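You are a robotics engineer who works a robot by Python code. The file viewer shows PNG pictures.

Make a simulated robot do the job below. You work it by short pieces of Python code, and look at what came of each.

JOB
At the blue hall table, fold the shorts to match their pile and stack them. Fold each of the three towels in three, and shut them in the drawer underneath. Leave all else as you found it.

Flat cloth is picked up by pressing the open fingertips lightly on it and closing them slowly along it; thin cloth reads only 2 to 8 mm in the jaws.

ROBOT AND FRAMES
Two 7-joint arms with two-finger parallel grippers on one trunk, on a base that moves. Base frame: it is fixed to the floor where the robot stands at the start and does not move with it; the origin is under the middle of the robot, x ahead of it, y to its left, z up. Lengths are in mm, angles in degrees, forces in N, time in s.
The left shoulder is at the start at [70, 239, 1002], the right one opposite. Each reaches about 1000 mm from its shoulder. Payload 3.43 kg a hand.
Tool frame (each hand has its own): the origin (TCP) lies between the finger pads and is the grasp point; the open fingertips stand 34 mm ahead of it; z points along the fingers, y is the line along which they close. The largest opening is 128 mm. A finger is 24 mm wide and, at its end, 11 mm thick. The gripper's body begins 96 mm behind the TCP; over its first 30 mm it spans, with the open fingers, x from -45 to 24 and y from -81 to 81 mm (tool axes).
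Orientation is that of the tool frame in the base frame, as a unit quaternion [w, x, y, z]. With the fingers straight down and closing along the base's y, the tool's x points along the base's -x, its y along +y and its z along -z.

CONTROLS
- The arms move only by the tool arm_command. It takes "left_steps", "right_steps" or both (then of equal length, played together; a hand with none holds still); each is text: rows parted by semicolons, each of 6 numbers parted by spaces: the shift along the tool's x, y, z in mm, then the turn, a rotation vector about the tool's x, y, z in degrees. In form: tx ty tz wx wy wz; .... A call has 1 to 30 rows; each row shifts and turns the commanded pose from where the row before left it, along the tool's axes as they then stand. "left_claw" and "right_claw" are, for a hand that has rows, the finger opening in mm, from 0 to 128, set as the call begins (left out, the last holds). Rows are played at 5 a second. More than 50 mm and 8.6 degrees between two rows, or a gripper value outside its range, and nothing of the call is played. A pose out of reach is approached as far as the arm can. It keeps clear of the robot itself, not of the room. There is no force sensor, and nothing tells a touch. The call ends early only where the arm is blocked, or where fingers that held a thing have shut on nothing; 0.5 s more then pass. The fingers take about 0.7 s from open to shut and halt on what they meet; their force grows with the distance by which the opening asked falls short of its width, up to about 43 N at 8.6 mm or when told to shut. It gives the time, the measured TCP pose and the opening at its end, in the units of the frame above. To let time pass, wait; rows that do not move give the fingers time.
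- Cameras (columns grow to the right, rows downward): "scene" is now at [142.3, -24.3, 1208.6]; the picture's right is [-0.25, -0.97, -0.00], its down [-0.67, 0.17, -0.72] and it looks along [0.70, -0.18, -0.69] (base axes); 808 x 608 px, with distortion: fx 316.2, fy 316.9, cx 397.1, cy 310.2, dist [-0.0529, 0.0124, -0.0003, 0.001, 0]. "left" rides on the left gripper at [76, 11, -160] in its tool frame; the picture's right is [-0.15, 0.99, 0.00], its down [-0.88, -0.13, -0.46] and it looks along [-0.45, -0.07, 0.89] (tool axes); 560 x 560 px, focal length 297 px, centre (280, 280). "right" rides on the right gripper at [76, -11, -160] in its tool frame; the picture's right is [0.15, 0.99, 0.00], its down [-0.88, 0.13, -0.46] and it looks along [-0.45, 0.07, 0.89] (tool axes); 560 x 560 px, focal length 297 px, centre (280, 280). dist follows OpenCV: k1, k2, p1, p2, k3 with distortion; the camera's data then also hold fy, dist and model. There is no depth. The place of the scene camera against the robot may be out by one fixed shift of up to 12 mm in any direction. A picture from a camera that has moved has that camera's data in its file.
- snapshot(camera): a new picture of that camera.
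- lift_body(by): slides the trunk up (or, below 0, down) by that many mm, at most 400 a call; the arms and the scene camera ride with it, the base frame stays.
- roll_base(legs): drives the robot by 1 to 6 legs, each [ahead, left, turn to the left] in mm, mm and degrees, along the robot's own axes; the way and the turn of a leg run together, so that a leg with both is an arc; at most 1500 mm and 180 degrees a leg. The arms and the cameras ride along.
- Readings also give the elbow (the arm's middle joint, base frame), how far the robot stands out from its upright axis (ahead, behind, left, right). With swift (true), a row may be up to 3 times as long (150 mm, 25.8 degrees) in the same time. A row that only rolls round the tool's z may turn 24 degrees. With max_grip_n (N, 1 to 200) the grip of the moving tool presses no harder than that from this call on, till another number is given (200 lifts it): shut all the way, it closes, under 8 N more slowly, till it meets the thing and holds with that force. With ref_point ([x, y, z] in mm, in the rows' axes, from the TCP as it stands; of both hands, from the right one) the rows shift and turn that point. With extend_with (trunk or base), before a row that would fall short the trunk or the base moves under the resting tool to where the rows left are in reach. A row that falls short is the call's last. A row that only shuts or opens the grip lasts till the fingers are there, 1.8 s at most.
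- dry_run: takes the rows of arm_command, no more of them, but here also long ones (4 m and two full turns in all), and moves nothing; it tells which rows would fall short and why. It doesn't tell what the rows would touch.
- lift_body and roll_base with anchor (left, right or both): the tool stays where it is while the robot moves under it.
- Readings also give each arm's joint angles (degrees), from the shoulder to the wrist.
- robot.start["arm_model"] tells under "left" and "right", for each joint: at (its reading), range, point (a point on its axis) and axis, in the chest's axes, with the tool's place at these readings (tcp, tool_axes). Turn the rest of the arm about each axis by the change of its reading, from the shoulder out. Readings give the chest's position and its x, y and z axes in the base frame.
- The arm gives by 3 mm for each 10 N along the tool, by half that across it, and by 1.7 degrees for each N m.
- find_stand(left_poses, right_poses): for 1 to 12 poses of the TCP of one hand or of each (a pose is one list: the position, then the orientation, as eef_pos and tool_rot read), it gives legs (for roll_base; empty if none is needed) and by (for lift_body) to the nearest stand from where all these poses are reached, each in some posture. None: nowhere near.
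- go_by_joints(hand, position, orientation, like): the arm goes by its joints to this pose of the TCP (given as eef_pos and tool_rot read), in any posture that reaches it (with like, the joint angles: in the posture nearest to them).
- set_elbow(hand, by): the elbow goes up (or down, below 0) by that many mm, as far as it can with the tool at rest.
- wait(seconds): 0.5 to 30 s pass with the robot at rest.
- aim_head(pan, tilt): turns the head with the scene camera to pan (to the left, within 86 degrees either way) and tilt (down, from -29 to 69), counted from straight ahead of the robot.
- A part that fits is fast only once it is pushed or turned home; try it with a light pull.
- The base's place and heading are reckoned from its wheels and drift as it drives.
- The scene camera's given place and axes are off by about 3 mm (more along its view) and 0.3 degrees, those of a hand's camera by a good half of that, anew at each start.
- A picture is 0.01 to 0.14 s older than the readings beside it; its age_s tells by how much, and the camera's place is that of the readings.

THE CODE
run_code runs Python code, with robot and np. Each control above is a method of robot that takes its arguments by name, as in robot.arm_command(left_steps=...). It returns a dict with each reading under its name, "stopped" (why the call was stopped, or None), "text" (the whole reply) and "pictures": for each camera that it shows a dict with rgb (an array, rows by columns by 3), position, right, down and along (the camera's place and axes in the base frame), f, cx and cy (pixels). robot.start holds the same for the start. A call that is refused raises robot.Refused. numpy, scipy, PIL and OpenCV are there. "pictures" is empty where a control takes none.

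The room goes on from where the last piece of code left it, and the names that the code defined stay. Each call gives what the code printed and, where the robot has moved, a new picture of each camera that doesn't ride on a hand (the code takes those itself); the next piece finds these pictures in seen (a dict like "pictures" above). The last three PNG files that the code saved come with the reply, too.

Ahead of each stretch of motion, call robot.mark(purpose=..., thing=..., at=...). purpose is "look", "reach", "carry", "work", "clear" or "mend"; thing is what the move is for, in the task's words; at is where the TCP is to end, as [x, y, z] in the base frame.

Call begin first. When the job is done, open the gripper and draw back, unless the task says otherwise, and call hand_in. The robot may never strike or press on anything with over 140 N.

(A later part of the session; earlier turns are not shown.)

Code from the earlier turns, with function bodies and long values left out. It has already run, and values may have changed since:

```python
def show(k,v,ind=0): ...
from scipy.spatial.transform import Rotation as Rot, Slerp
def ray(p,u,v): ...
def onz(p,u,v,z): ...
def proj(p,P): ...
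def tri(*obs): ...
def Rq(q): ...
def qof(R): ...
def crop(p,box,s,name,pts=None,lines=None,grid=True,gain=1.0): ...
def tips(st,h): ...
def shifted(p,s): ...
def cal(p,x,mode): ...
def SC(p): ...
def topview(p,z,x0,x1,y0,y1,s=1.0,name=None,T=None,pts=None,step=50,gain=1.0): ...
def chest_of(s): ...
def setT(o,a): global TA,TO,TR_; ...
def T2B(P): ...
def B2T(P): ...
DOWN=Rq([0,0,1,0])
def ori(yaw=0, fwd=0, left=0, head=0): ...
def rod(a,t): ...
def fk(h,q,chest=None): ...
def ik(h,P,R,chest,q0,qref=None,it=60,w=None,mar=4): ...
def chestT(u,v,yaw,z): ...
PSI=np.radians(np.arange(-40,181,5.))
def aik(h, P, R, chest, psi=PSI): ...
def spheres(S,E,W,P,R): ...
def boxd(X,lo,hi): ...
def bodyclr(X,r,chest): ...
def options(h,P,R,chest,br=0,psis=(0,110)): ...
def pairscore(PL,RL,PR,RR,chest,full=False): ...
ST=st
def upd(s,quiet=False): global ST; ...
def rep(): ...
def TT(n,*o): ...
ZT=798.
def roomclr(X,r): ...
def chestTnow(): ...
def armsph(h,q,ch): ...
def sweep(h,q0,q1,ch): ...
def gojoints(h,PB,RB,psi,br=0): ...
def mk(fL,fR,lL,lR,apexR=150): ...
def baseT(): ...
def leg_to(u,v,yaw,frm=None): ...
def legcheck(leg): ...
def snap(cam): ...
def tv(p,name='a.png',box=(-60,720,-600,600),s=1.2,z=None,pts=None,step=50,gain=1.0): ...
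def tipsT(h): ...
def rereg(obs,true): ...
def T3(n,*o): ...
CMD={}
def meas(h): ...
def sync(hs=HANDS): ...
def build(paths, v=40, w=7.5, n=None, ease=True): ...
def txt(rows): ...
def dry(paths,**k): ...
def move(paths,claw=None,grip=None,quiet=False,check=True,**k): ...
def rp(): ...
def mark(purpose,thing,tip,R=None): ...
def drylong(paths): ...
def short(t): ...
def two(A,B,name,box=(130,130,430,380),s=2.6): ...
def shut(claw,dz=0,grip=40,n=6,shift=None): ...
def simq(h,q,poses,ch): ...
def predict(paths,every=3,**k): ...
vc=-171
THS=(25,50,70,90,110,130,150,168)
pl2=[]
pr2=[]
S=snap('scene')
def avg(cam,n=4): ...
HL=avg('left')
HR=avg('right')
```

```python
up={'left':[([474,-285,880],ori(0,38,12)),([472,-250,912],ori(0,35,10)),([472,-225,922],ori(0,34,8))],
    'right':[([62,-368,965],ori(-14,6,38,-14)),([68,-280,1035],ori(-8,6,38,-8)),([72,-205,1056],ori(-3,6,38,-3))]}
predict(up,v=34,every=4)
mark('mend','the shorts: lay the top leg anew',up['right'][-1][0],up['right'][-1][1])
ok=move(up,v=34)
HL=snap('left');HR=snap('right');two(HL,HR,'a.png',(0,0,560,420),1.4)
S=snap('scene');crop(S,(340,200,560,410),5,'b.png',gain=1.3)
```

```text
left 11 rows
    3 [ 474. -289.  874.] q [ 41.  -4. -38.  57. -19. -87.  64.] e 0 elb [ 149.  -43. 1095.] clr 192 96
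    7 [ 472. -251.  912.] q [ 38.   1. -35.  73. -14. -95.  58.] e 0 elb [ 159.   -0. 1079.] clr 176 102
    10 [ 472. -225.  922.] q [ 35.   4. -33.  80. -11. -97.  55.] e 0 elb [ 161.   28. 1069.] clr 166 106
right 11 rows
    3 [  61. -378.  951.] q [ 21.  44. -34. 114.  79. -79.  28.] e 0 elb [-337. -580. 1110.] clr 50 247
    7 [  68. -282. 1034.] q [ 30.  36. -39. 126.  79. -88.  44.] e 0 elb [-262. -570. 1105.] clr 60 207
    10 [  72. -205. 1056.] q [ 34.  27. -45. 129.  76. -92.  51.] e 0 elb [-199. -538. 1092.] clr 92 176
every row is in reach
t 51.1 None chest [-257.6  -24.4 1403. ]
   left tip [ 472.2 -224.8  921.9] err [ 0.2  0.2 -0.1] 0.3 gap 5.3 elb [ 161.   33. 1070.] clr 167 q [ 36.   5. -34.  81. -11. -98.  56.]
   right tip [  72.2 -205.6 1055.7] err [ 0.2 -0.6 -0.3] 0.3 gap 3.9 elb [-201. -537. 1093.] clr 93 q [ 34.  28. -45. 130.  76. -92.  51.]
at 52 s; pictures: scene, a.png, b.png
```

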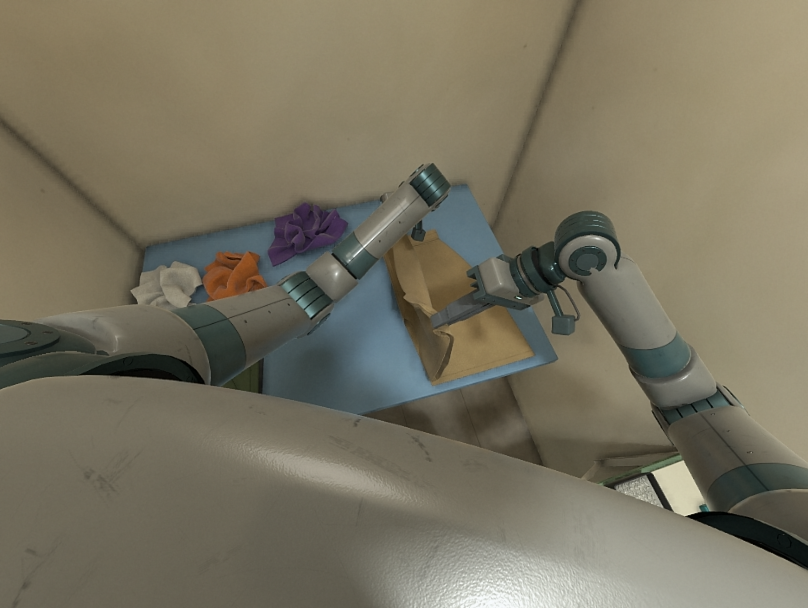

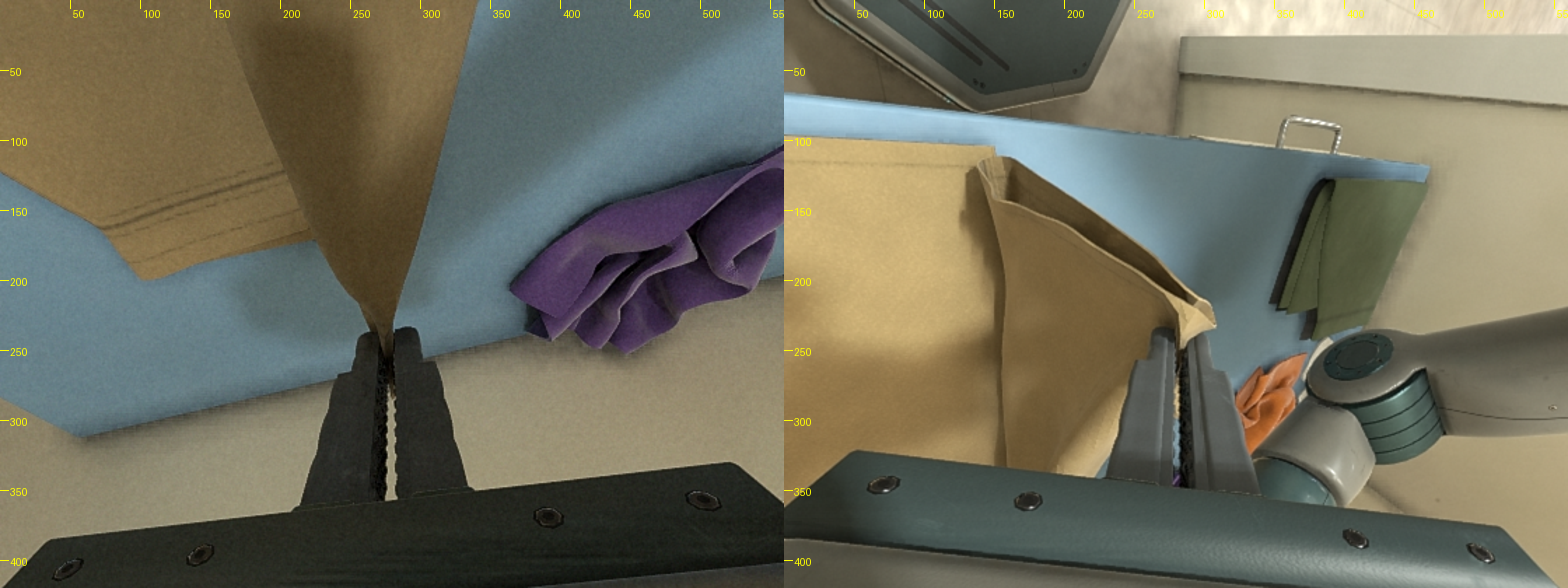

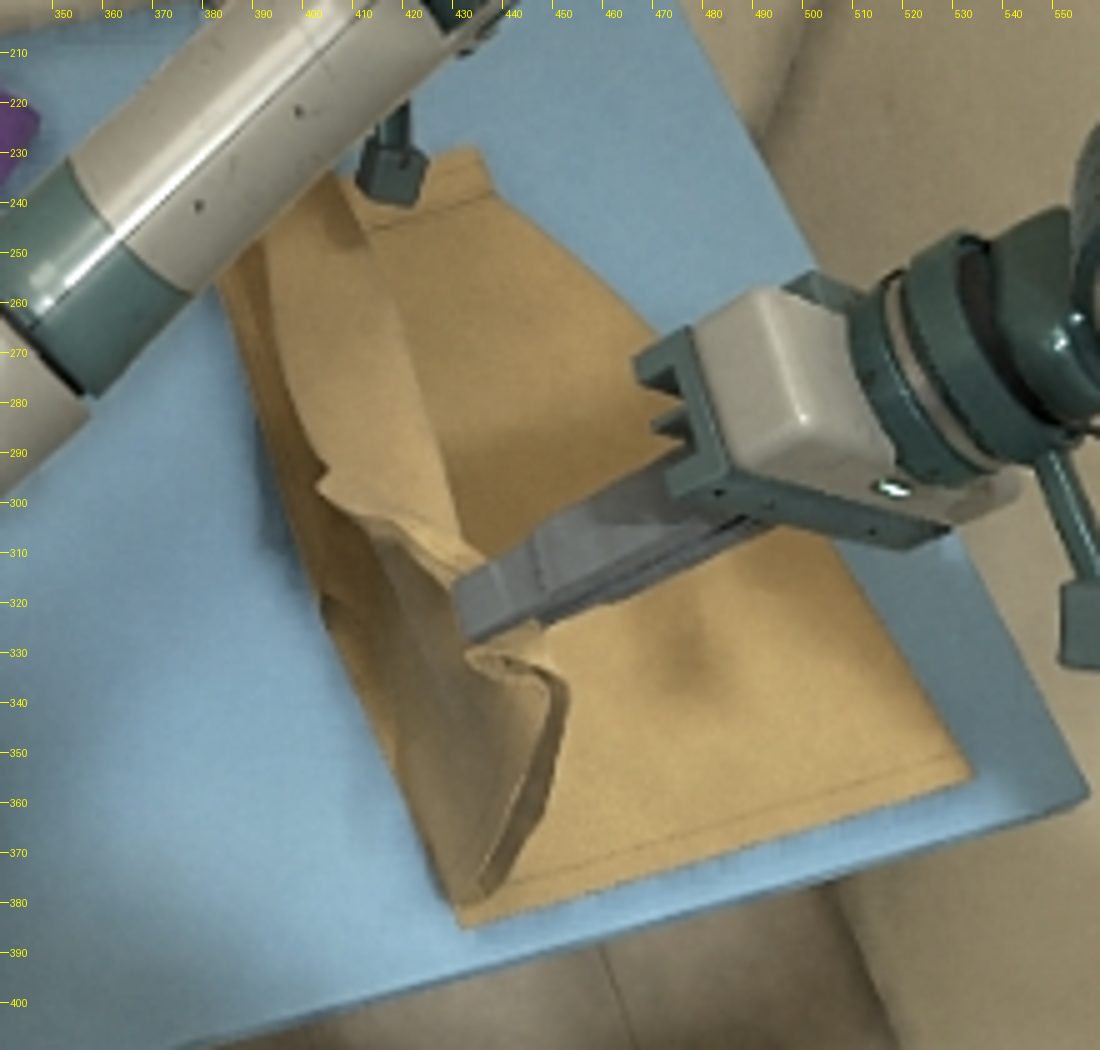

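```python
dn={'left':[([473,-240,912],ori(0,35,9)),([474,-272,888],ori(0,37,10)),([475,-302,858],ori(0,39,11)),([476,-324,832],ori(0,41,12)),([477,-336,818],ori(0,42,12))],
    'right':[([68,-238,1028],ori(-6,6,38,-6)),([62,-300,980],ori(-10,6,38,-10)),([57,-362,920],ori(-14,6,37,-14)),([53,-418,858],ori(-17,6,35,-17)),([51,-452,820],ori(-18,6,34,-18))]}
predict(dn,v=30,every=5)
mark('work','the shorts: lay the left half on the right',dn['right'][-1][0],dn['right'][-1][1])
ok=move(dn,v=30)
HL=snap('left');HR=snap('right');two(HL,HR,'a.png',(0,0,560,420),1.4)
tv(snap('scene'),'b.png',(-40,600,-600,0),1.6,z=ZT+8)
```

```text
left 13 rows
    4 [ 474. -274.  886.] q [ 39.  -2. -37.  64. -16. -89.  62.] e 0 elb [ 154.  -20. 1086.] clr 183 98
    9 [ 476. -319.  838.] q [ 44. -10. -41.  40. -21. -76.  72.] e 0 elb [ 142.  -82. 1119.] clr 152 97
    12 [ 477. -336.  818.] q [ 49. -15. -42.  21. -24. -66.  79.] e 0 elb [ 135. -128. 1157.] clr 127 106
right 13 rows
    4 [  62. -305.  976.] q [ 24.  39. -39. 122.  76. -82.  36.] e 0 elb [-304. -566. 1098.] clr 64 215
    9 [  54. -404.  873.] q [ 17.  43. -37. 106.  76. -73.  20.] e 0 elb [-353. -568. 1102.] clr 62 244
    12 [  51. -452.  820.] q [ 17.  43. -36.  95.  76. -70.  11.] e 0 elb [-354. -564. 1098.] clr 60 242
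every row is in reach
t 55.6 None chest [-259.2  -25.2 1401.5]
   left tip [ 476.7 -338.1  818.2] err [-0.3 -2.1  0.2] 0.3 gap 5.3 elb [ 133. -120. 1147.] clr 130 q [ 48. -14. -41.  25. -24. -68.  77.]
   right tip [  52.4 -452.2  819.9] err [ 1.4 -0.2 -0.1] 0.7 gap 4.1 elb [-357. -563. 1096.] clr 60 q [ 16.  43. -36.  96.  77. -70.  10.]
at 56 s; pictures: scene, a.png, b.png
```

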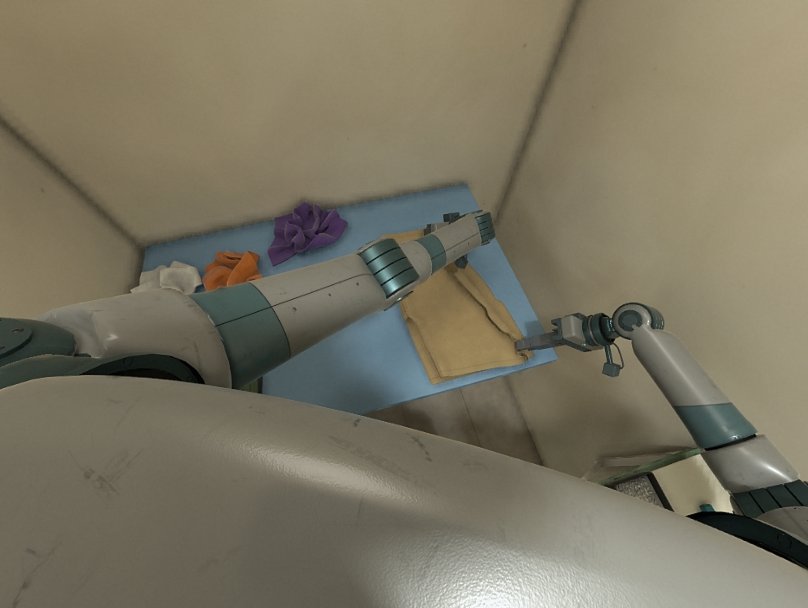

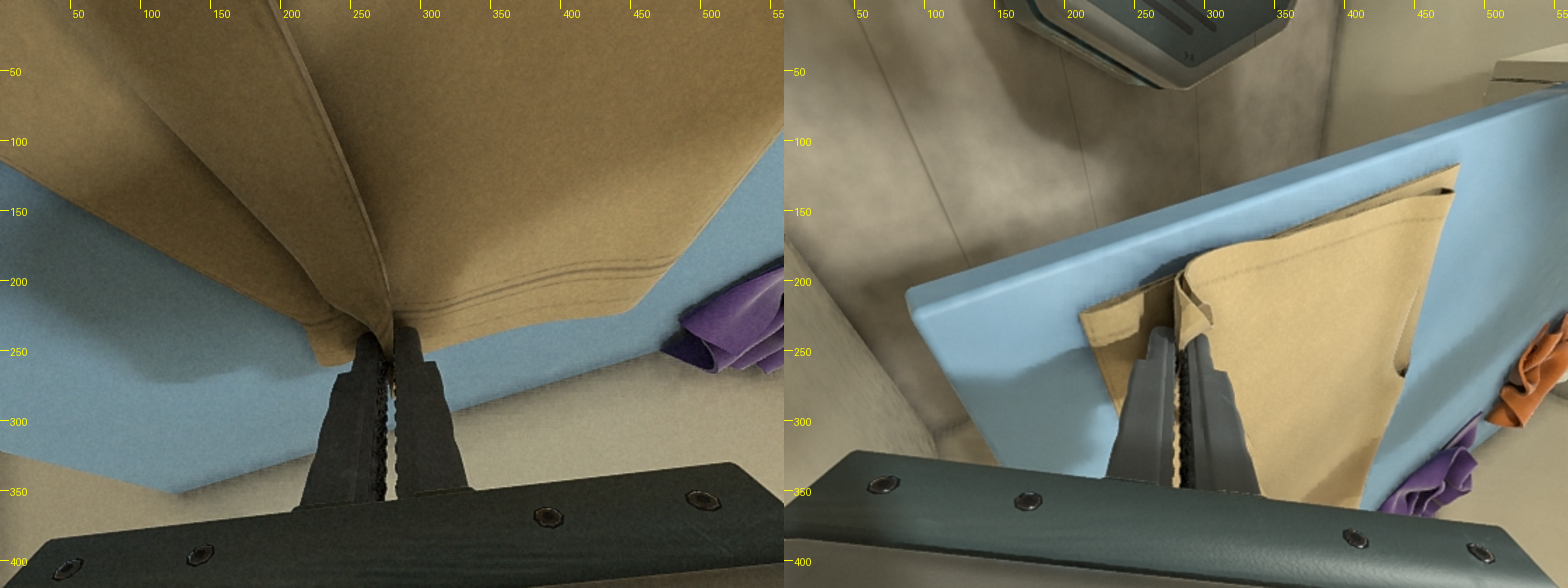

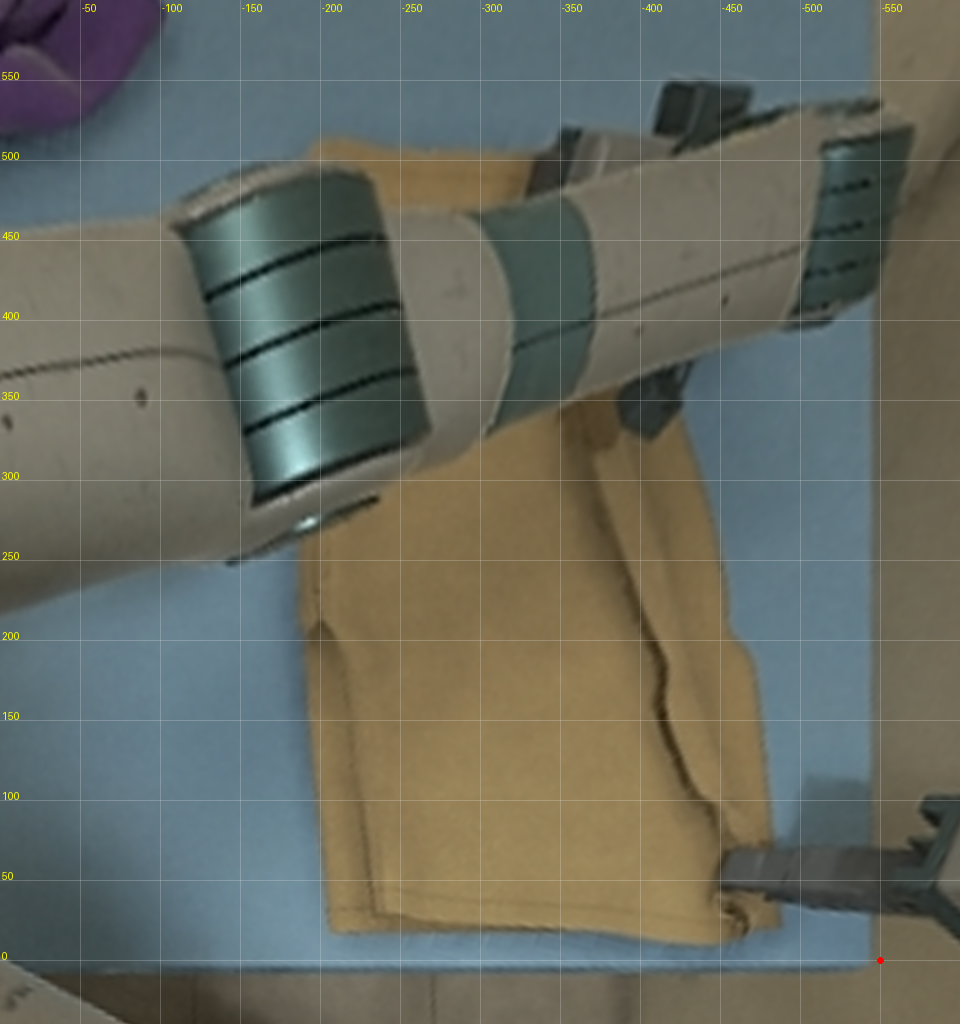

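```python
rel={'left':[([477,-337,820],ori(0,42,11)),([476,-352,823],ori(0,42,6)),([474,-372,832],ori(0,42,0)),([440,-365,890],ori(0,38,0))],
     'right':[([51,-453,823],ori(-18,6,33,-18)),([51,-474,825],ori(-18,6,27,-18)),([51,-498,835],ori(-18,6,20,-18)),([70,-480,900],ori(-15,8,15,-15))]}
mark('clear','the shorts',rel['right'][-1][0],rel['right'][-1][1])
def rows_move(paths,hold=0,claw=None,grip=None,**k):
    o=build(paths,**k);kw={h+'_steps':txt([np.zeros(6)]*hold+o[h][0]) for h in o}
    d=robot.dry_run(**kw)
    if 'would fall short' in d['text']: print('NOT RUN',d['text']);return False
    if claw: kw.update({h+'_claw':float(c) for h,c in claw.items()})
    if grip: kw['max_grip_n']=grip
    s=robot.arm_command(**kw);upd(s,True)
    for h in o: CMD[h]=o[h][1][-1]
    if s['stopped']: print(s['text']);sync(list(o))
    rp();return not s['stopped']
predict(rel,v=22,every=4)
ok=rows_move(rel,hold=1,claw={'left':26,'right':26},v=22)
HL=snap('left');HR=snap('right');two(HL,HR,'a.png',(0,0,560,420),1.4)
tv(snap('scene'),'b.png',(-40,600,-600,0),1.6,z=ZT+8)
```

```text
left 7 rows
    3 [ 469. -372.  843.] q [ 42. -10. -39.  44. -20. -69.  73.] e 0 elb [ 134.  -80. 1110.] clr 161 92
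    6 [ 440. -365.  890.] q [ 39.  -8. -37.  61. -17. -82.  67.] e 0 elb [ 129.  -59. 1092.] clr 189 84
right 7 rows
    3 [  53. -498.  848.] q [ 22.  45. -40. 103.  63. -77.  23.] e 0 elb [-339. -588. 1119.] clr 42 253
    6 [  70. -480.  900.] q [ 27.  45. -41. 110.  60. -84.  29.] e 0 elb [-316. -595. 1127.] clr 35 251
every row is in reach
t 62.6 None chest [-258.3  -25.8 1402.2]
   left tip [ 439.7 -365.8  889.7] err [-0.3 -0.8 -0.3] 0.3 gap 26.4 elb [ 130.  -54. 1091.] clr 188 q [ 39.  -7. -38.  62. -16. -82.  67.]
   right tip [  70.1 -481.   899.7] err [ 0.1 -1.  -0.3] 0.2 gap 26.0 elb [-317. -594. 1128.] clr 34 q [ 27.  44. -41. 111.  60. -85.  30.]
at 63 s; pictures: scene, a.png, b.png
```

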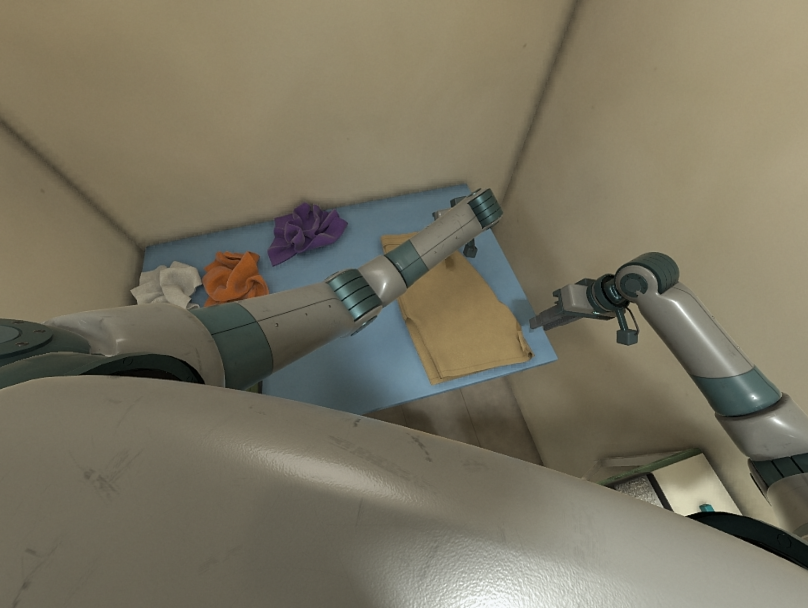

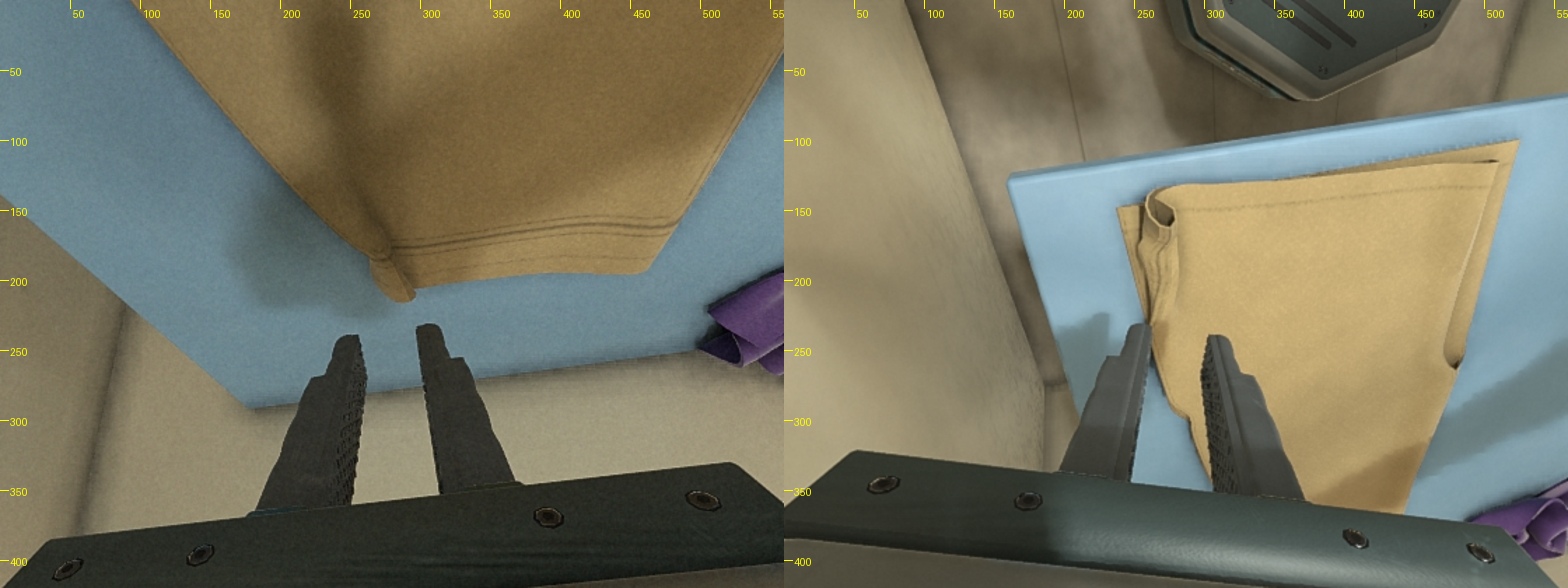

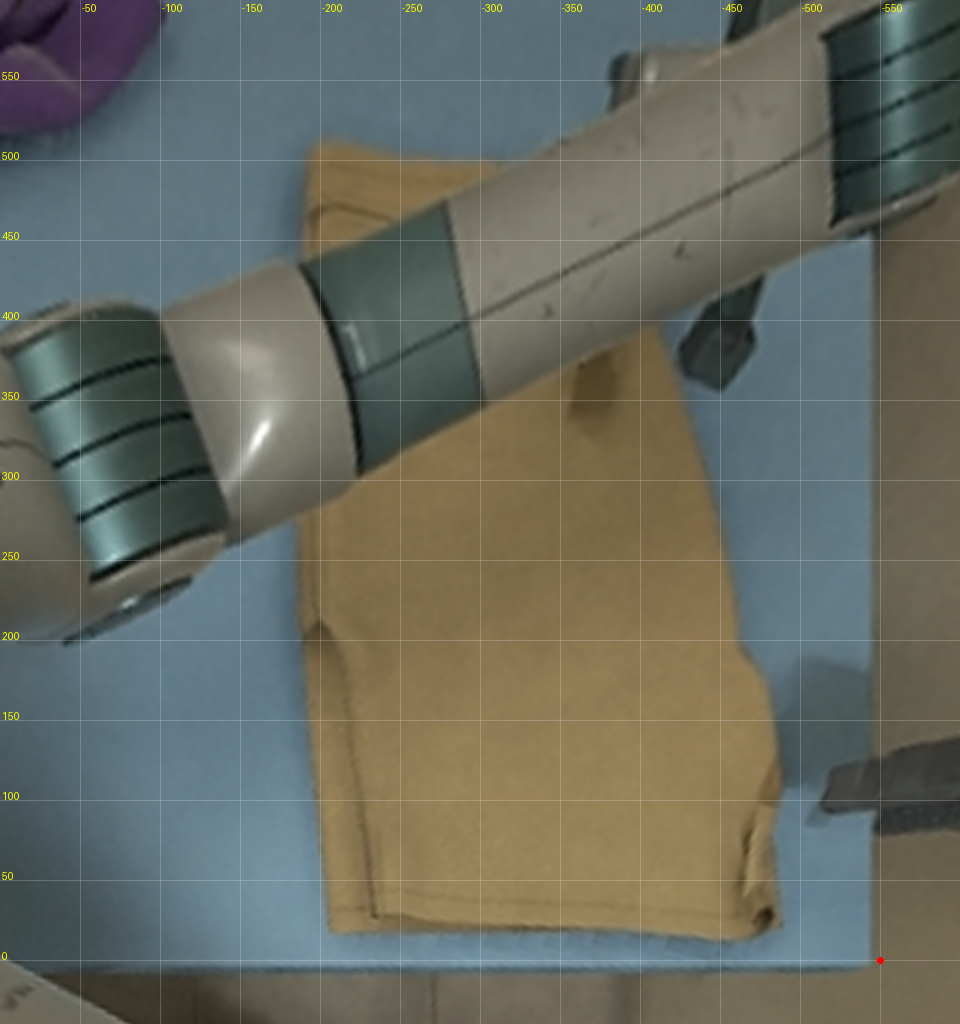

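```python
def feas(h,tip,R,ch,br=0,psis=(0,100)):
    a=aik(h,np.array(tip,float)-R.apply([0,0,34]),R,ch)
    if a is None: return 'out of reach'
    s=[]
    for i in range(0,len(PSI),2):
        if psis[0]<=round(a['psi'][i])<=psis[1] and a['mar'][br,i]>2:
            X,r=spheres(a['S'],a['E'][i],a['W'],a['P'],R)
            if roomclr(X,r)>15 and bodyclr(X,r,ch)>0: s.append((int(round(a['psi'][i])),a['Q'][br,i].round(),round(roomclr(X,r))))
    return 'none' if not s else '%s..%s  %s clr %s'%(s[0][0],s[-1][0],s[len(s)//2][1],s[len(s)//2][2])
ch=chestTnow()
for yaw in(90,-90):
    print(yaw,'L',feas('left',[230,-240,803],ori(yaw),ch),'| R',feas('right',[230,-425,803],ori(yaw),ch))
    print('  up L',feas('left',[300,-240,1090],ori(yaw,45),ch),'| R',feas('right',[300,-425,1090],ori(yaw,45),ch))
for B in((-430,250,0),(-480,280,0),(-450,200,10),(-500,330,0)):
    ch=chestT(*B,1402);print(B)
    for u,z,f in((300,1110,50),(270,1050,50),(150,940,50),(45,850,45),(45,850,60)):
        print('  ',u,z,f,'L',feas('left',[u,455,z],ori(90,f),ch),'| R',feas('right',[u,270,z],ori(90,f),ch))
```

```text
90 L 10..100  [  29.   10.  -48.   88.   28. -100.  167.] clr 137 | R 0..100  [ 41.  13. -53.  72.  38. -91. -78.] clr 156
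  up L none | R 0..60  [ 33.  15. -27. 115.  27. -89. -79.] clr 132
-90 L 10..100  [ 39.  17. -66.  88.  42. -91.  -0.] clr 185 | R 0..100  [ 41.  13. -53.  72.  38. -91. 102.] clr 156
  up L none | R 0..60  [ 33.  15. -27. 115.  27. -89. 101.] clr 132
(-430, 250, 0)
   300 1110 50 L 0..0  [ 27.  -3.  -3. 115.  -4. -92.  92.] clr 27 | R 10..100  [ 54.  10. -63. 102.   8. -95. -26.] clr 240
   270 1050 50 L 0..0  [ 18.  -3.  -4. 117.  -4. -85.  92.] clr 25 | R 10..100  [ 48.  11. -66. 103.   3. -93. -23.] clr 229
   150 940 50 L 0..10  [ -3.   7. -12. 124.  -6. -71. 104.] clr 24 | R 20..100  [ 35.  14. -77. 111. -11. -94. -14.] clr 184
   45 850 45 L 0..30  [-16.  16. -20. 124. -11. -63. 118.] clr 39 | R 30..100  [ 35.  15. -95. 111. -11. -96.   3.] clr 184
   45 850 60 L 0..50  [-20.  23. -28. 119. -35. -45. 144.] clr 53 | R 50..100  [  38.   13. -109.  105.  -25. -100.   16.] clr 183
(-480, 280, 0)
   300 1110 50 L 0..0  [ 32.  -5.  -5. 105.  -7. -87.  93.] clr 16 | R 0..100  [ 51.   8. -52.  95.   6. -89. -38.] clr 240
   270 1050 50 L 0..0  [ 24.  -5.  -6. 107.  -7. -81.  94.] clr 17 | R 0..100  [ 45.  10. -55.  97.   1. -86. -35.] clr 226
   150 940 50 L 10..10  [  4.   5. -15. 117.  -8. -71. 106.] clr 17 | R 20..100  [ 36.  17. -72. 107.  -8. -87. -17.] clr 214
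   45 850 45 L 0..30  [ -8.  14. -24. 118. -12. -65. 120.] clr 35 | R 20..100  [ 28.  18. -79. 109. -14. -88. -10.] clr 198
   45 850 60 L 0..50  [-11.  21. -33. 114. -33. -49. 144.] clr 49 | R 30..100  [ 31.  19. -93. 104. -30. -88.   5.] clr 188
(-450, 200, 10)
   300 1110 50 L 0..0  [ 33.  -7.  -6. 103.  -1. -86.  87.] clr 54 | R 0..100  [ 49.  11. -52. 102.   1. -99. -31.] clr 235
   270 1050 50 L 0..0  [ 25.  -6.  -7. 105.  -0. -80.  87.] clr 55 | R 0..100  [ 42.  12. -55. 103.  -3. -96. -28.] clr 202
   150 940 50 L 0..20  [  5.   5. -14. 116.   1. -69.  96.] clr 47 | R 20..100  [ 36.  16. -74. 109. -11. -98. -10.] clr 176
   45 850 45 L 0..50  [ -5.  21. -28. 118.  -3. -62. 117.] clr 41 | R 30..100  [  36.   16.  -92.  108.   -9. -100.    9.] clr 173
   45 850 60 L 0..60  [-12.  21. -27. 114. -19. -39. 127.] clr 55 | R 40..100  [  32.   14.  -97.  103.  -28. -101.   12.] clr 166
(-500, 330, 0)
   300 1110 50 L none | R 0..100  [ 51.  13. -50.  95.   9. -85. -40.] clr 240
   270 1050 50 L none | R 0..100  [ 44.  15. -52.  98.   5. -83. -37.] clr 239
   150 940 50 L none | R 20..100  [ 35.  22. -67. 108.  -5. -82. -20.] clr 233
   45 850 45 L 10..20  [ -3.  11. -31. 114. -17. -68. 125.] clr 26 | R 20..100  [ 26.  24. -74. 110. -12. -83. -14.] clr 200
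   45 850 60 L 10..50  [ -4.  18. -41. 110. -36. -54. 148.] clr 40 | R 20..100  [ 21.  24. -78. 106. -34. -77.  -5.] clr 188
at 63 s; pictures: none, as the robot has not moved
```

```python
RP=ori(90)
reach={'left':[([330,-300,890],ori(45,20)),([230,-242,845],RP)],'right':[([170,-450,895],ori(40,5,5)),([230,-425,845],RP)]}
predict(reach,v=40,every=5)
def chain(seq,h,ch=None,q=None,start=None):
    ch=ch or chestTnow();q=ST[h+'_joint angles'] if q is None else q;save=dict(CMD)
    if start is not None: CMD[h]=(np.array(start[0],float),start[1])
    for w in seq:
        o=build({h:[w]});Q=simq(h,q,o[h][1],ch);q=Q[-1][0];CMD[h]=o[h][1][-1];XX=[armsph(h,x,ch) for x,e in Q]
        print('   ',h,np.array(w[0]).round(),'q',q.round(),'e',round(max(e for x,e in Q)),'elb',XX[-1][0][3].round(),'clr',round(min(roomclr(*x) for x in XX)),round(min(bodyclr(*x,ch) for x in XX)))
    CMD.update(save);return q
def rf(a,l,z,R,base):  # robot-frame pose -> table frame
    Z=Rot.from_euler('z',base[2],degrees=True);return (Z.apply([a,l,z])+[base[0],base[1],0],Z*R)
A_=baseT();B_=(-450,200,10)
carry={'left':(690,138,1140,ori(80,50,0,-10)),'right':(658,-42,1140,ori(80,50,0,-10))}
for h,v in(('left',-242),('right',-425)):
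    q=chain(reach[h]+[([230,v,803],RP),([250,v,950],ori(85,20)),rf(*carry[h],A_)],h)
    st_=rf(*carry[h],B_);print('at B',st_[0]);vv=st_[0][1]
    chain([([300,vv,1090],ori(90,50)),([170,vv,950],ori(90,50)),([50,vv,850],ori(90,50))],h,chestT(*B_,1402),q,st_)
```

```text
left 16 rows
    4 [ 377. -328.  890.] q [ 32.  -9. -29.  75. -17. -94.  83.] e 0 elb [  90.  -47. 1061.] clr 158 53
    9 [ 307. -287.  887.] q [  24.  -14.  -18.   87.  -19. -105.  101.] e 0 elb [  31.  -47. 1037.] clr 134 10
    14 [ 237. -246.  850.] q [  17.  -20.   -7.   93.  -19. -110.  122.] e 0 elb [ -28.  -51. 1027.] clr 126 -28
    15 [ 230. -242.  845.] q [  16.  -20.   -6.   93.  -18. -111.  125.] e 0 elb [ -32.  -49. 1025.] clr 124 -32
right 16 rows
    4 [ 132. -463.  898.] q [ 39.  37. -52. 102.  58. -89.   3.] e 0 elb [-227. -588. 1134.] clr 42 229
    9 [ 186. -444.  890.] q [ 48.  29. -63.  92.  57. -90. -28.] e 0 elb [-151. -572. 1152.] clr 58 215
    14 [ 227. -427.  850.] q [ 53.  21. -73.  79.  56. -85. -63.] e 0 elb [ -91. -540. 1163.] clr 90 197
    15 [ 230. -425.  845.] q [ 53.  20. -73.  78.  56. -85. -66.] e 0 elb [ -86. -536. 1164.] clr 94 195
every row is in reach
    left [ 330 -300  890] q [  26.  -12.  -22.   86.  -17. -101.   94.] e 0 elb [  49.  -39. 1039.] clr 136 22
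    left [ 230 -242  845] q [  16.  -20.   -6.   93.  -18. -111.  125.] e 0 elb [ -32.  -48. 1024.] clr 124 -32
    left [ 230 -242  803] q [  15.  -19.   -5.   88.  -17. -104.  126.] e 0 elb [ -35.  -39. 1019.] clr 120 -37
    left [ 250 -242  950] q [  14.  -20.  -18.  110.  -32. -112.  119.] e 0 elb [ -49.  -46. 1022.] clr 120 -44
    left [ 404. -243. 1140.] q [  27.   -3.   -8.  124.    1. -101.   90.] e 0 elb [  97.   13. 1036.] clr 116 -39
at B [ 205.6  455.7 1140. ]
    left [ 300.  456. 1090.] q [ 31.  -4.  -8. 102.   1. -84.  90.] e 0 elb [-173.  455. 1055.] clr 37 59
    left [170. 456. 950.] q [  7.  -1.  -9. 114.   1. -71.  89.] e 0 elb [-343.  452.  981.] clr 38 15
    left [ 50. 456. 850.] q [-13.   3.  -9. 117.   1. -53.  89.] e 0 elb [-492.  452.  978.] clr 54 18
    right [ 170 -450  895] q [ 45.  31. -59.  96.  56. -90. -17.] e 0 elb [-175. -578. 1146.] clr 35 219
    right [ 230 -425  845] q [ 53.  20. -73.  78.  56. -85. -66.] e 0 elb [ -86. -536. 1164.] clr 54 195
    right [ 230 -425  803] q [ 51.  18. -74.  72.  55. -80. -68.] e 0 elb [ -85. -521. 1148.] clr 101 184
    right [ 250 -425  950] q [ 53.  30. -68. 101.  48. -80. -52.] e 0 elb [-139. -586. 1179.] clr 44 191
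    right [ 287. -383. 1140.] q [  67.   17.  -78.  118.   20. -112.   -0.] e 0 elb [ -30. -541. 1242.] clr 45 196
at B [ 205.3  272.9 1140. ]
    right [ 300.  273. 1090.] q [ 66.  19. -79. 100.  18. -93.  -6.] e 0 elb [  52.  -62. 1239.] clr 237 213
    right [170. 273. 950.] q [ 51.  18. -90. 108.   2. -98.   7.] e 0 elb [  -3.  -63. 1144.] clr 237 179
    right [ 50. 273. 850.] q [  39.   14. -100.  107.  -11. -102.   15.] e 0 elb [ -68.  -50. 1074.] clr 180 103
at 63 s; pictures: scene
```

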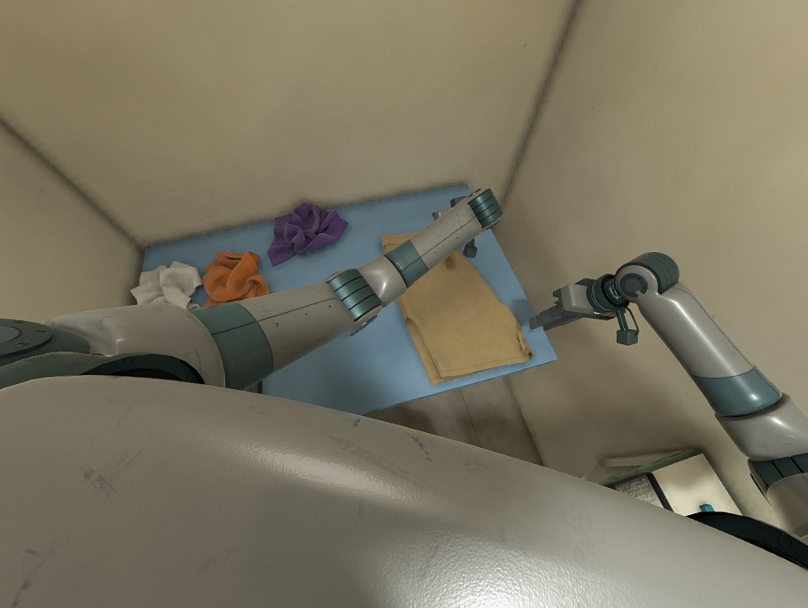

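```python
mark('reach','the shorts, at the cross-fold line',[230,-242,805],RP)
ok=move(reach,claw={'left':72,'right':72},v=40)
HL=snap('left');HR=snap('right');two(HL,HR,'a.png',(0,0,560,420),1.4)
tv(HL,'b.png',(100,400,-500,-120),2.4,z=ZT+8,step=20,pts=[(194,-242),(266,-242),(194,-425),(266,-425)])
tv(HR,'c.png',(100,400,-560,-260),2.4,z=ZT+8,step=20,pts=[(194,-242),(266,-242),(194,-425),(266,-425)])
```

```text
t 66.3 None chest [-257.6  -24.6 1402.3]
   left tip [ 230.  -241.4  844.5] err [ 0.   0.6 -0.5] 0.3 gap 71.6 elb [  25.   11. 1011.] clr 108 q [  18.   -8.  -20.   94.   -1. -114.  141.]
   right tip [ 230.2 -425.5  845.1] err [ 0.2 -0.5  0.1] 0.1 gap 71.7 elb [ -88. -535. 1164.] clr 94 q [ 53.  20. -73.  78.  56. -85. -66.]
at 66 s; pictures: scene, a.png, b.png, c.png
```

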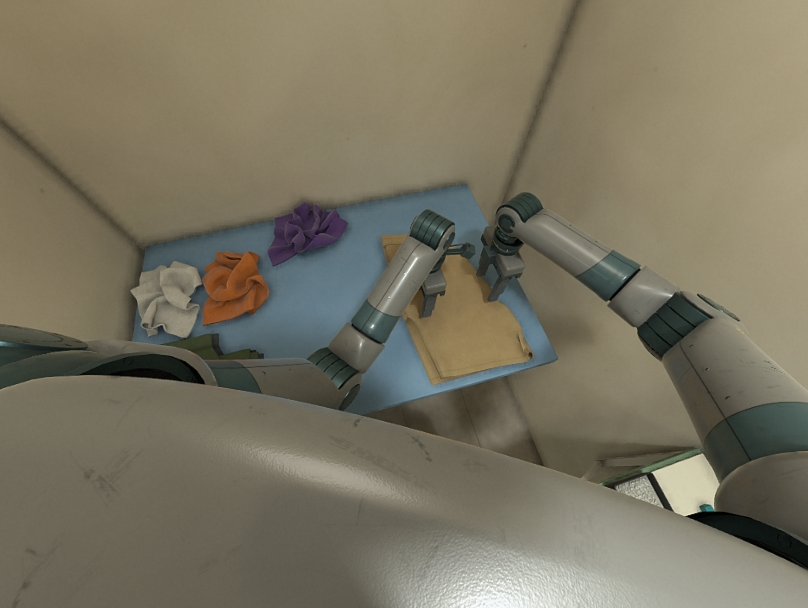

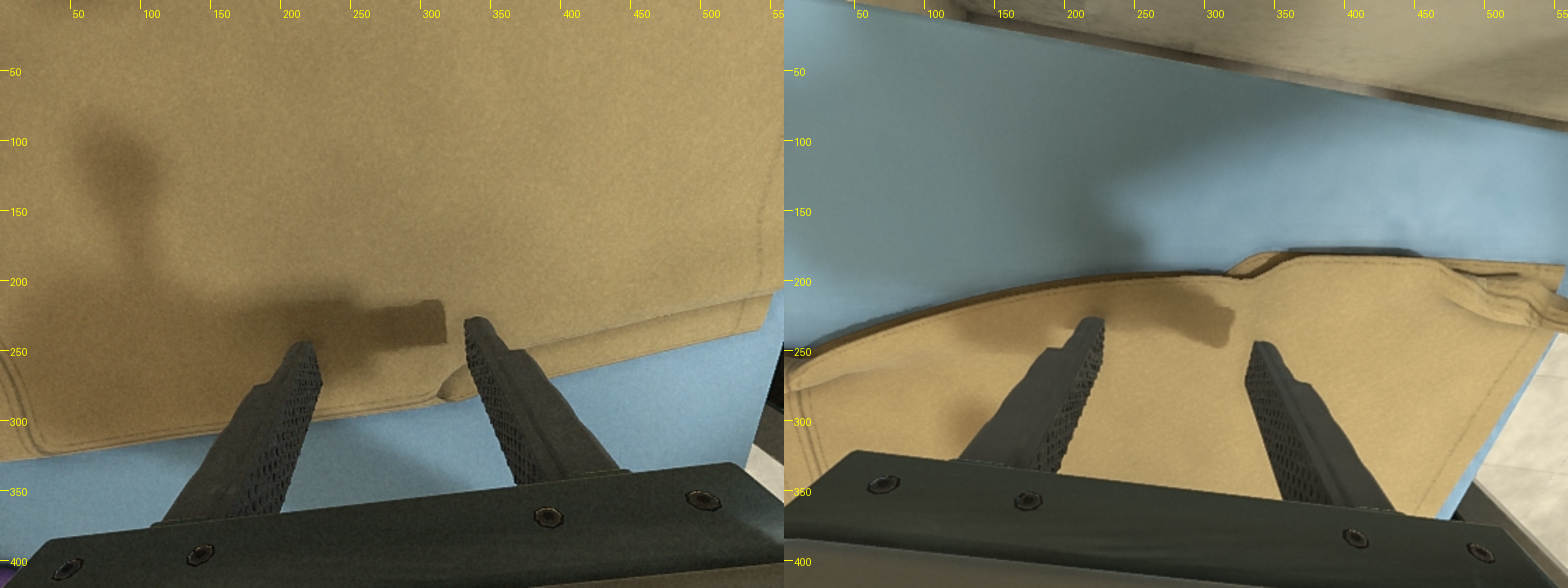

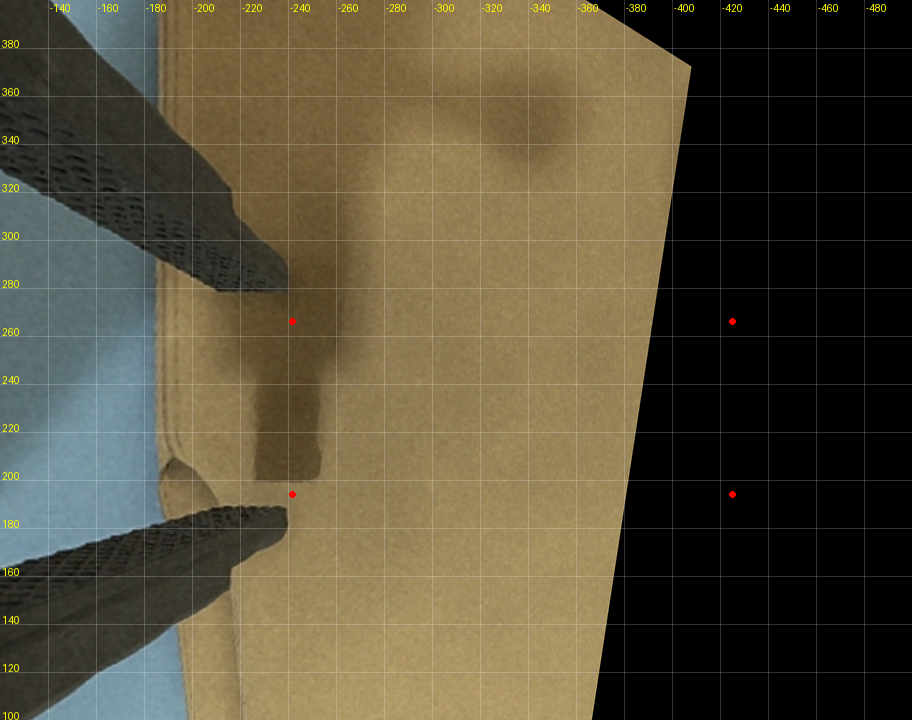

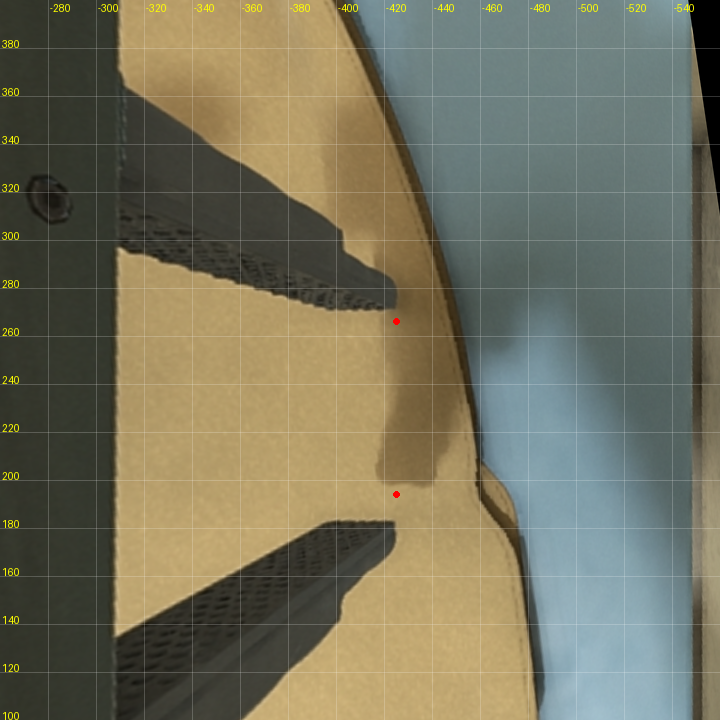

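```python
mark('work','the shorts: pinch the cross fold',[228,-238,801],RP)
ok=move({'left':[([228,-238,801],RP)],'right':[([228,-421,801],RP)]},v=16)
shut({'left':0,'right':0},dz=0,grip=35,n=7)
HL=snap('left');HR=snap('right');two(HL,HR,'a.png',(60,100,500,380),1.8)
```

```text
t 67.6 None chest [-259.3  -23.7 1402.7]
   left tip [ 228.9 -238.4  804.5] err [ 0.9 -0.4  3.5] 0.4 gap 71.6 elb [  16.   19. 1006.] clr 103 q [  17.   -7.  -20.   89.   -1. -107.  140.]
   right tip [ 228.8 -421.5  805. ] err [ 0.8 -0.5  4. ] 0.1 gap 71.7 elb [ -88. -520. 1148.] clr 110 q [ 51.  19. -74.  73.  54. -81. -67.]
t 71.0 None chest [-259.9  -23.  1402.4]
   left tip [ 227.8 -238.9  805.1] err [-0.2 -0.9  4.1] 0.5 gap 7.0 elb [  15.   19. 1006.] clr 103 q [  16.   -8.  -20.   90.   -1. -107.  140.]
   right tip [ 231.1 -419.6  807.1] err [3.1 1.4 6.1] 0.9 gap 8.2 elb [ -89. -522. 1148.] clr 109 q [ 51.  19. -74.  74.  54. -80. -68.]
at 71 s; pictures: scene, a.png
```

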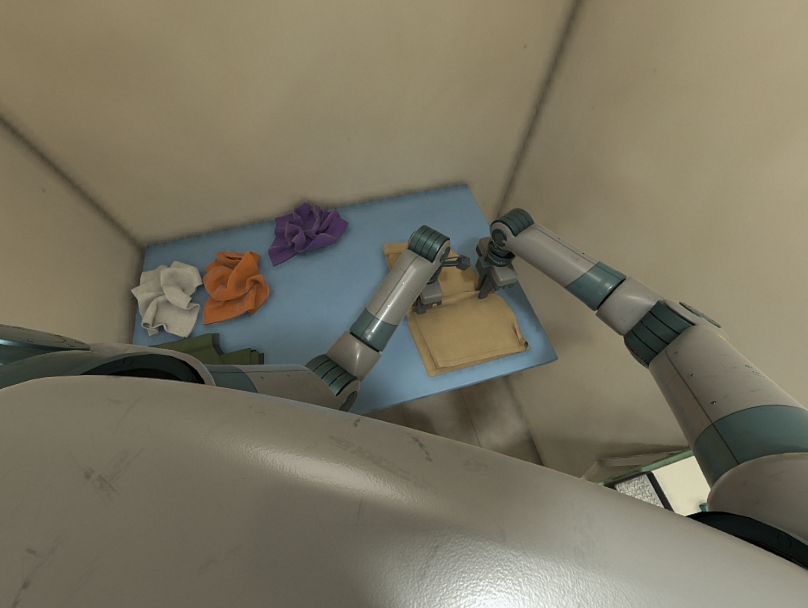

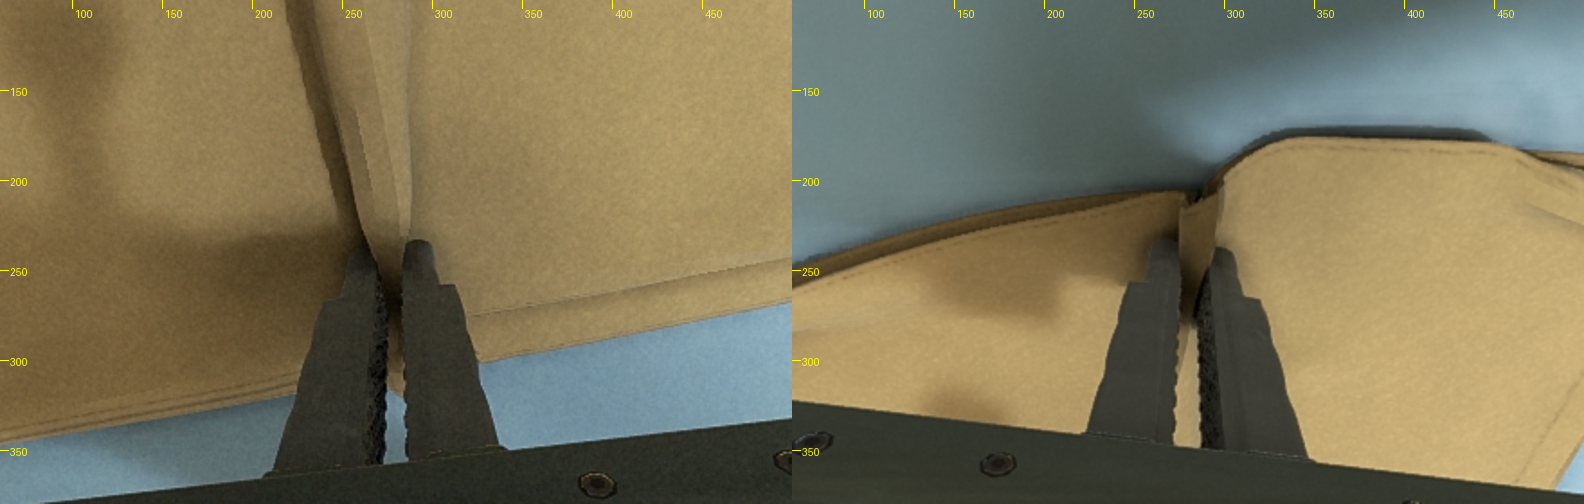

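```python
def pair(mid,ang,d,RLt,RRt):
    Z=Rot.from_euler('z',ang,degrees=True);e=Z.apply([0,d/2,0]);m=np.array(mid,float)
    return (m+e,Z*RLt),(m-e,Z*RRt)
def pairpath(L):
    o={'left':[],'right':[]}
    for a in L:
        l_,r_=pair(*a);o['left'].append(l_);o['right'].append(r_)
    return o
A_=baseT();B_=(-450,200,10)
mid=rf(674,48,1135,DOWN,A_)[0];ang=A_[2]-10;print(mid,ang)
lift=pairpath([([235,-330,860],0,183,ori(90,3),ori(90,3)),([275,-325,980],-10,183,ori(90,22),ori(90,22)),([320,-318,1075],-26,183,ori(90,40),ori(90,40)),(mid,ang,183,ori(90,50),ori(90,50))])
predict(lift,v=32,every=4)
mark('work','the shorts: fold across by lifting the middle',lift['left'][-1][0],lift['left'][-1][1])
ok=move(lift,v=32)
HL=snap('left');HR=snap('right');two(HL,HR,'a.png',(0,0,560,420),1.4)
crop(snap('scene'),(330,160,560,400),4,'b.png',gain=1.3)
```

```text
[ 345.6 -313.2 1135. ] -39.9766175438256
left 14 rows
    3 [ 248. -238.  901.] q [  15.  -20.  -10.  102.  -24. -112.  120.] e 0 elb [ -40.  -47. 1025.] clr 126 -35
    7 [ 307. -235. 1005.] q [  19.  -17.  -14.  115.  -26. -111.  107.] e 0 elb [  -8.  -41. 1026.] clr 123 -17
    11 [ 378. -238. 1100.] q [  24.   -8.  -11.  123.  -10. -103.   94.] e 0 elb [  56.   -6. 1028.] clr 125 26
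    13 [ 404. -243. 1135.] q [  26.   -5.   -7.  123.    0. -100.   88.] e 0 elb [  86.    8. 1035.] clr 132 49
right 14 rows
    3 [ 242. -421.  901.] q [ 54.  25. -71.  90.  52. -84. -57.] e 0 elb [-109. -558. 1174.] clr 72 209
    7 [ 265. -412. 1005.] q [ 54.  28. -67. 108.  40. -88. -37.] e 0 elb [-122. -575. 1185.] clr 55 221
    11 [ 283. -394. 1100.] q [  56.   21.  -68.  118.   19. -104.  -16.] e 0 elb [ -78. -544. 1186.] clr 86 204
    13 [ 287. -383. 1135.] q [  68.   18.  -80.  118.   21. -110.    1.] e 0 elb [ -32. -542. 1250.] clr 88 214
every row is in reach
t 74.9 None chest [-256.3  -23.7 1402.1]
   left tip [ 405.3 -243.3 1134.6] err [ 0.9 -0.2 -0.4] 0.4 gap 6.5 elb [ 275.  195. 1167.] clr 263 q [ 48.  33. -50. 124.  23. -89. 141.]
   right tip [ 287.3 -383.3 1135.2] err [ 0.6 -0.   0.2] 0.2 gap 7.7 elb [ -45. -515. 1189.] clr 115 q [  58.   15.  -69.  119.   11. -114.  -11.]
at 76 s; pictures: scene, a.png, b.png
```

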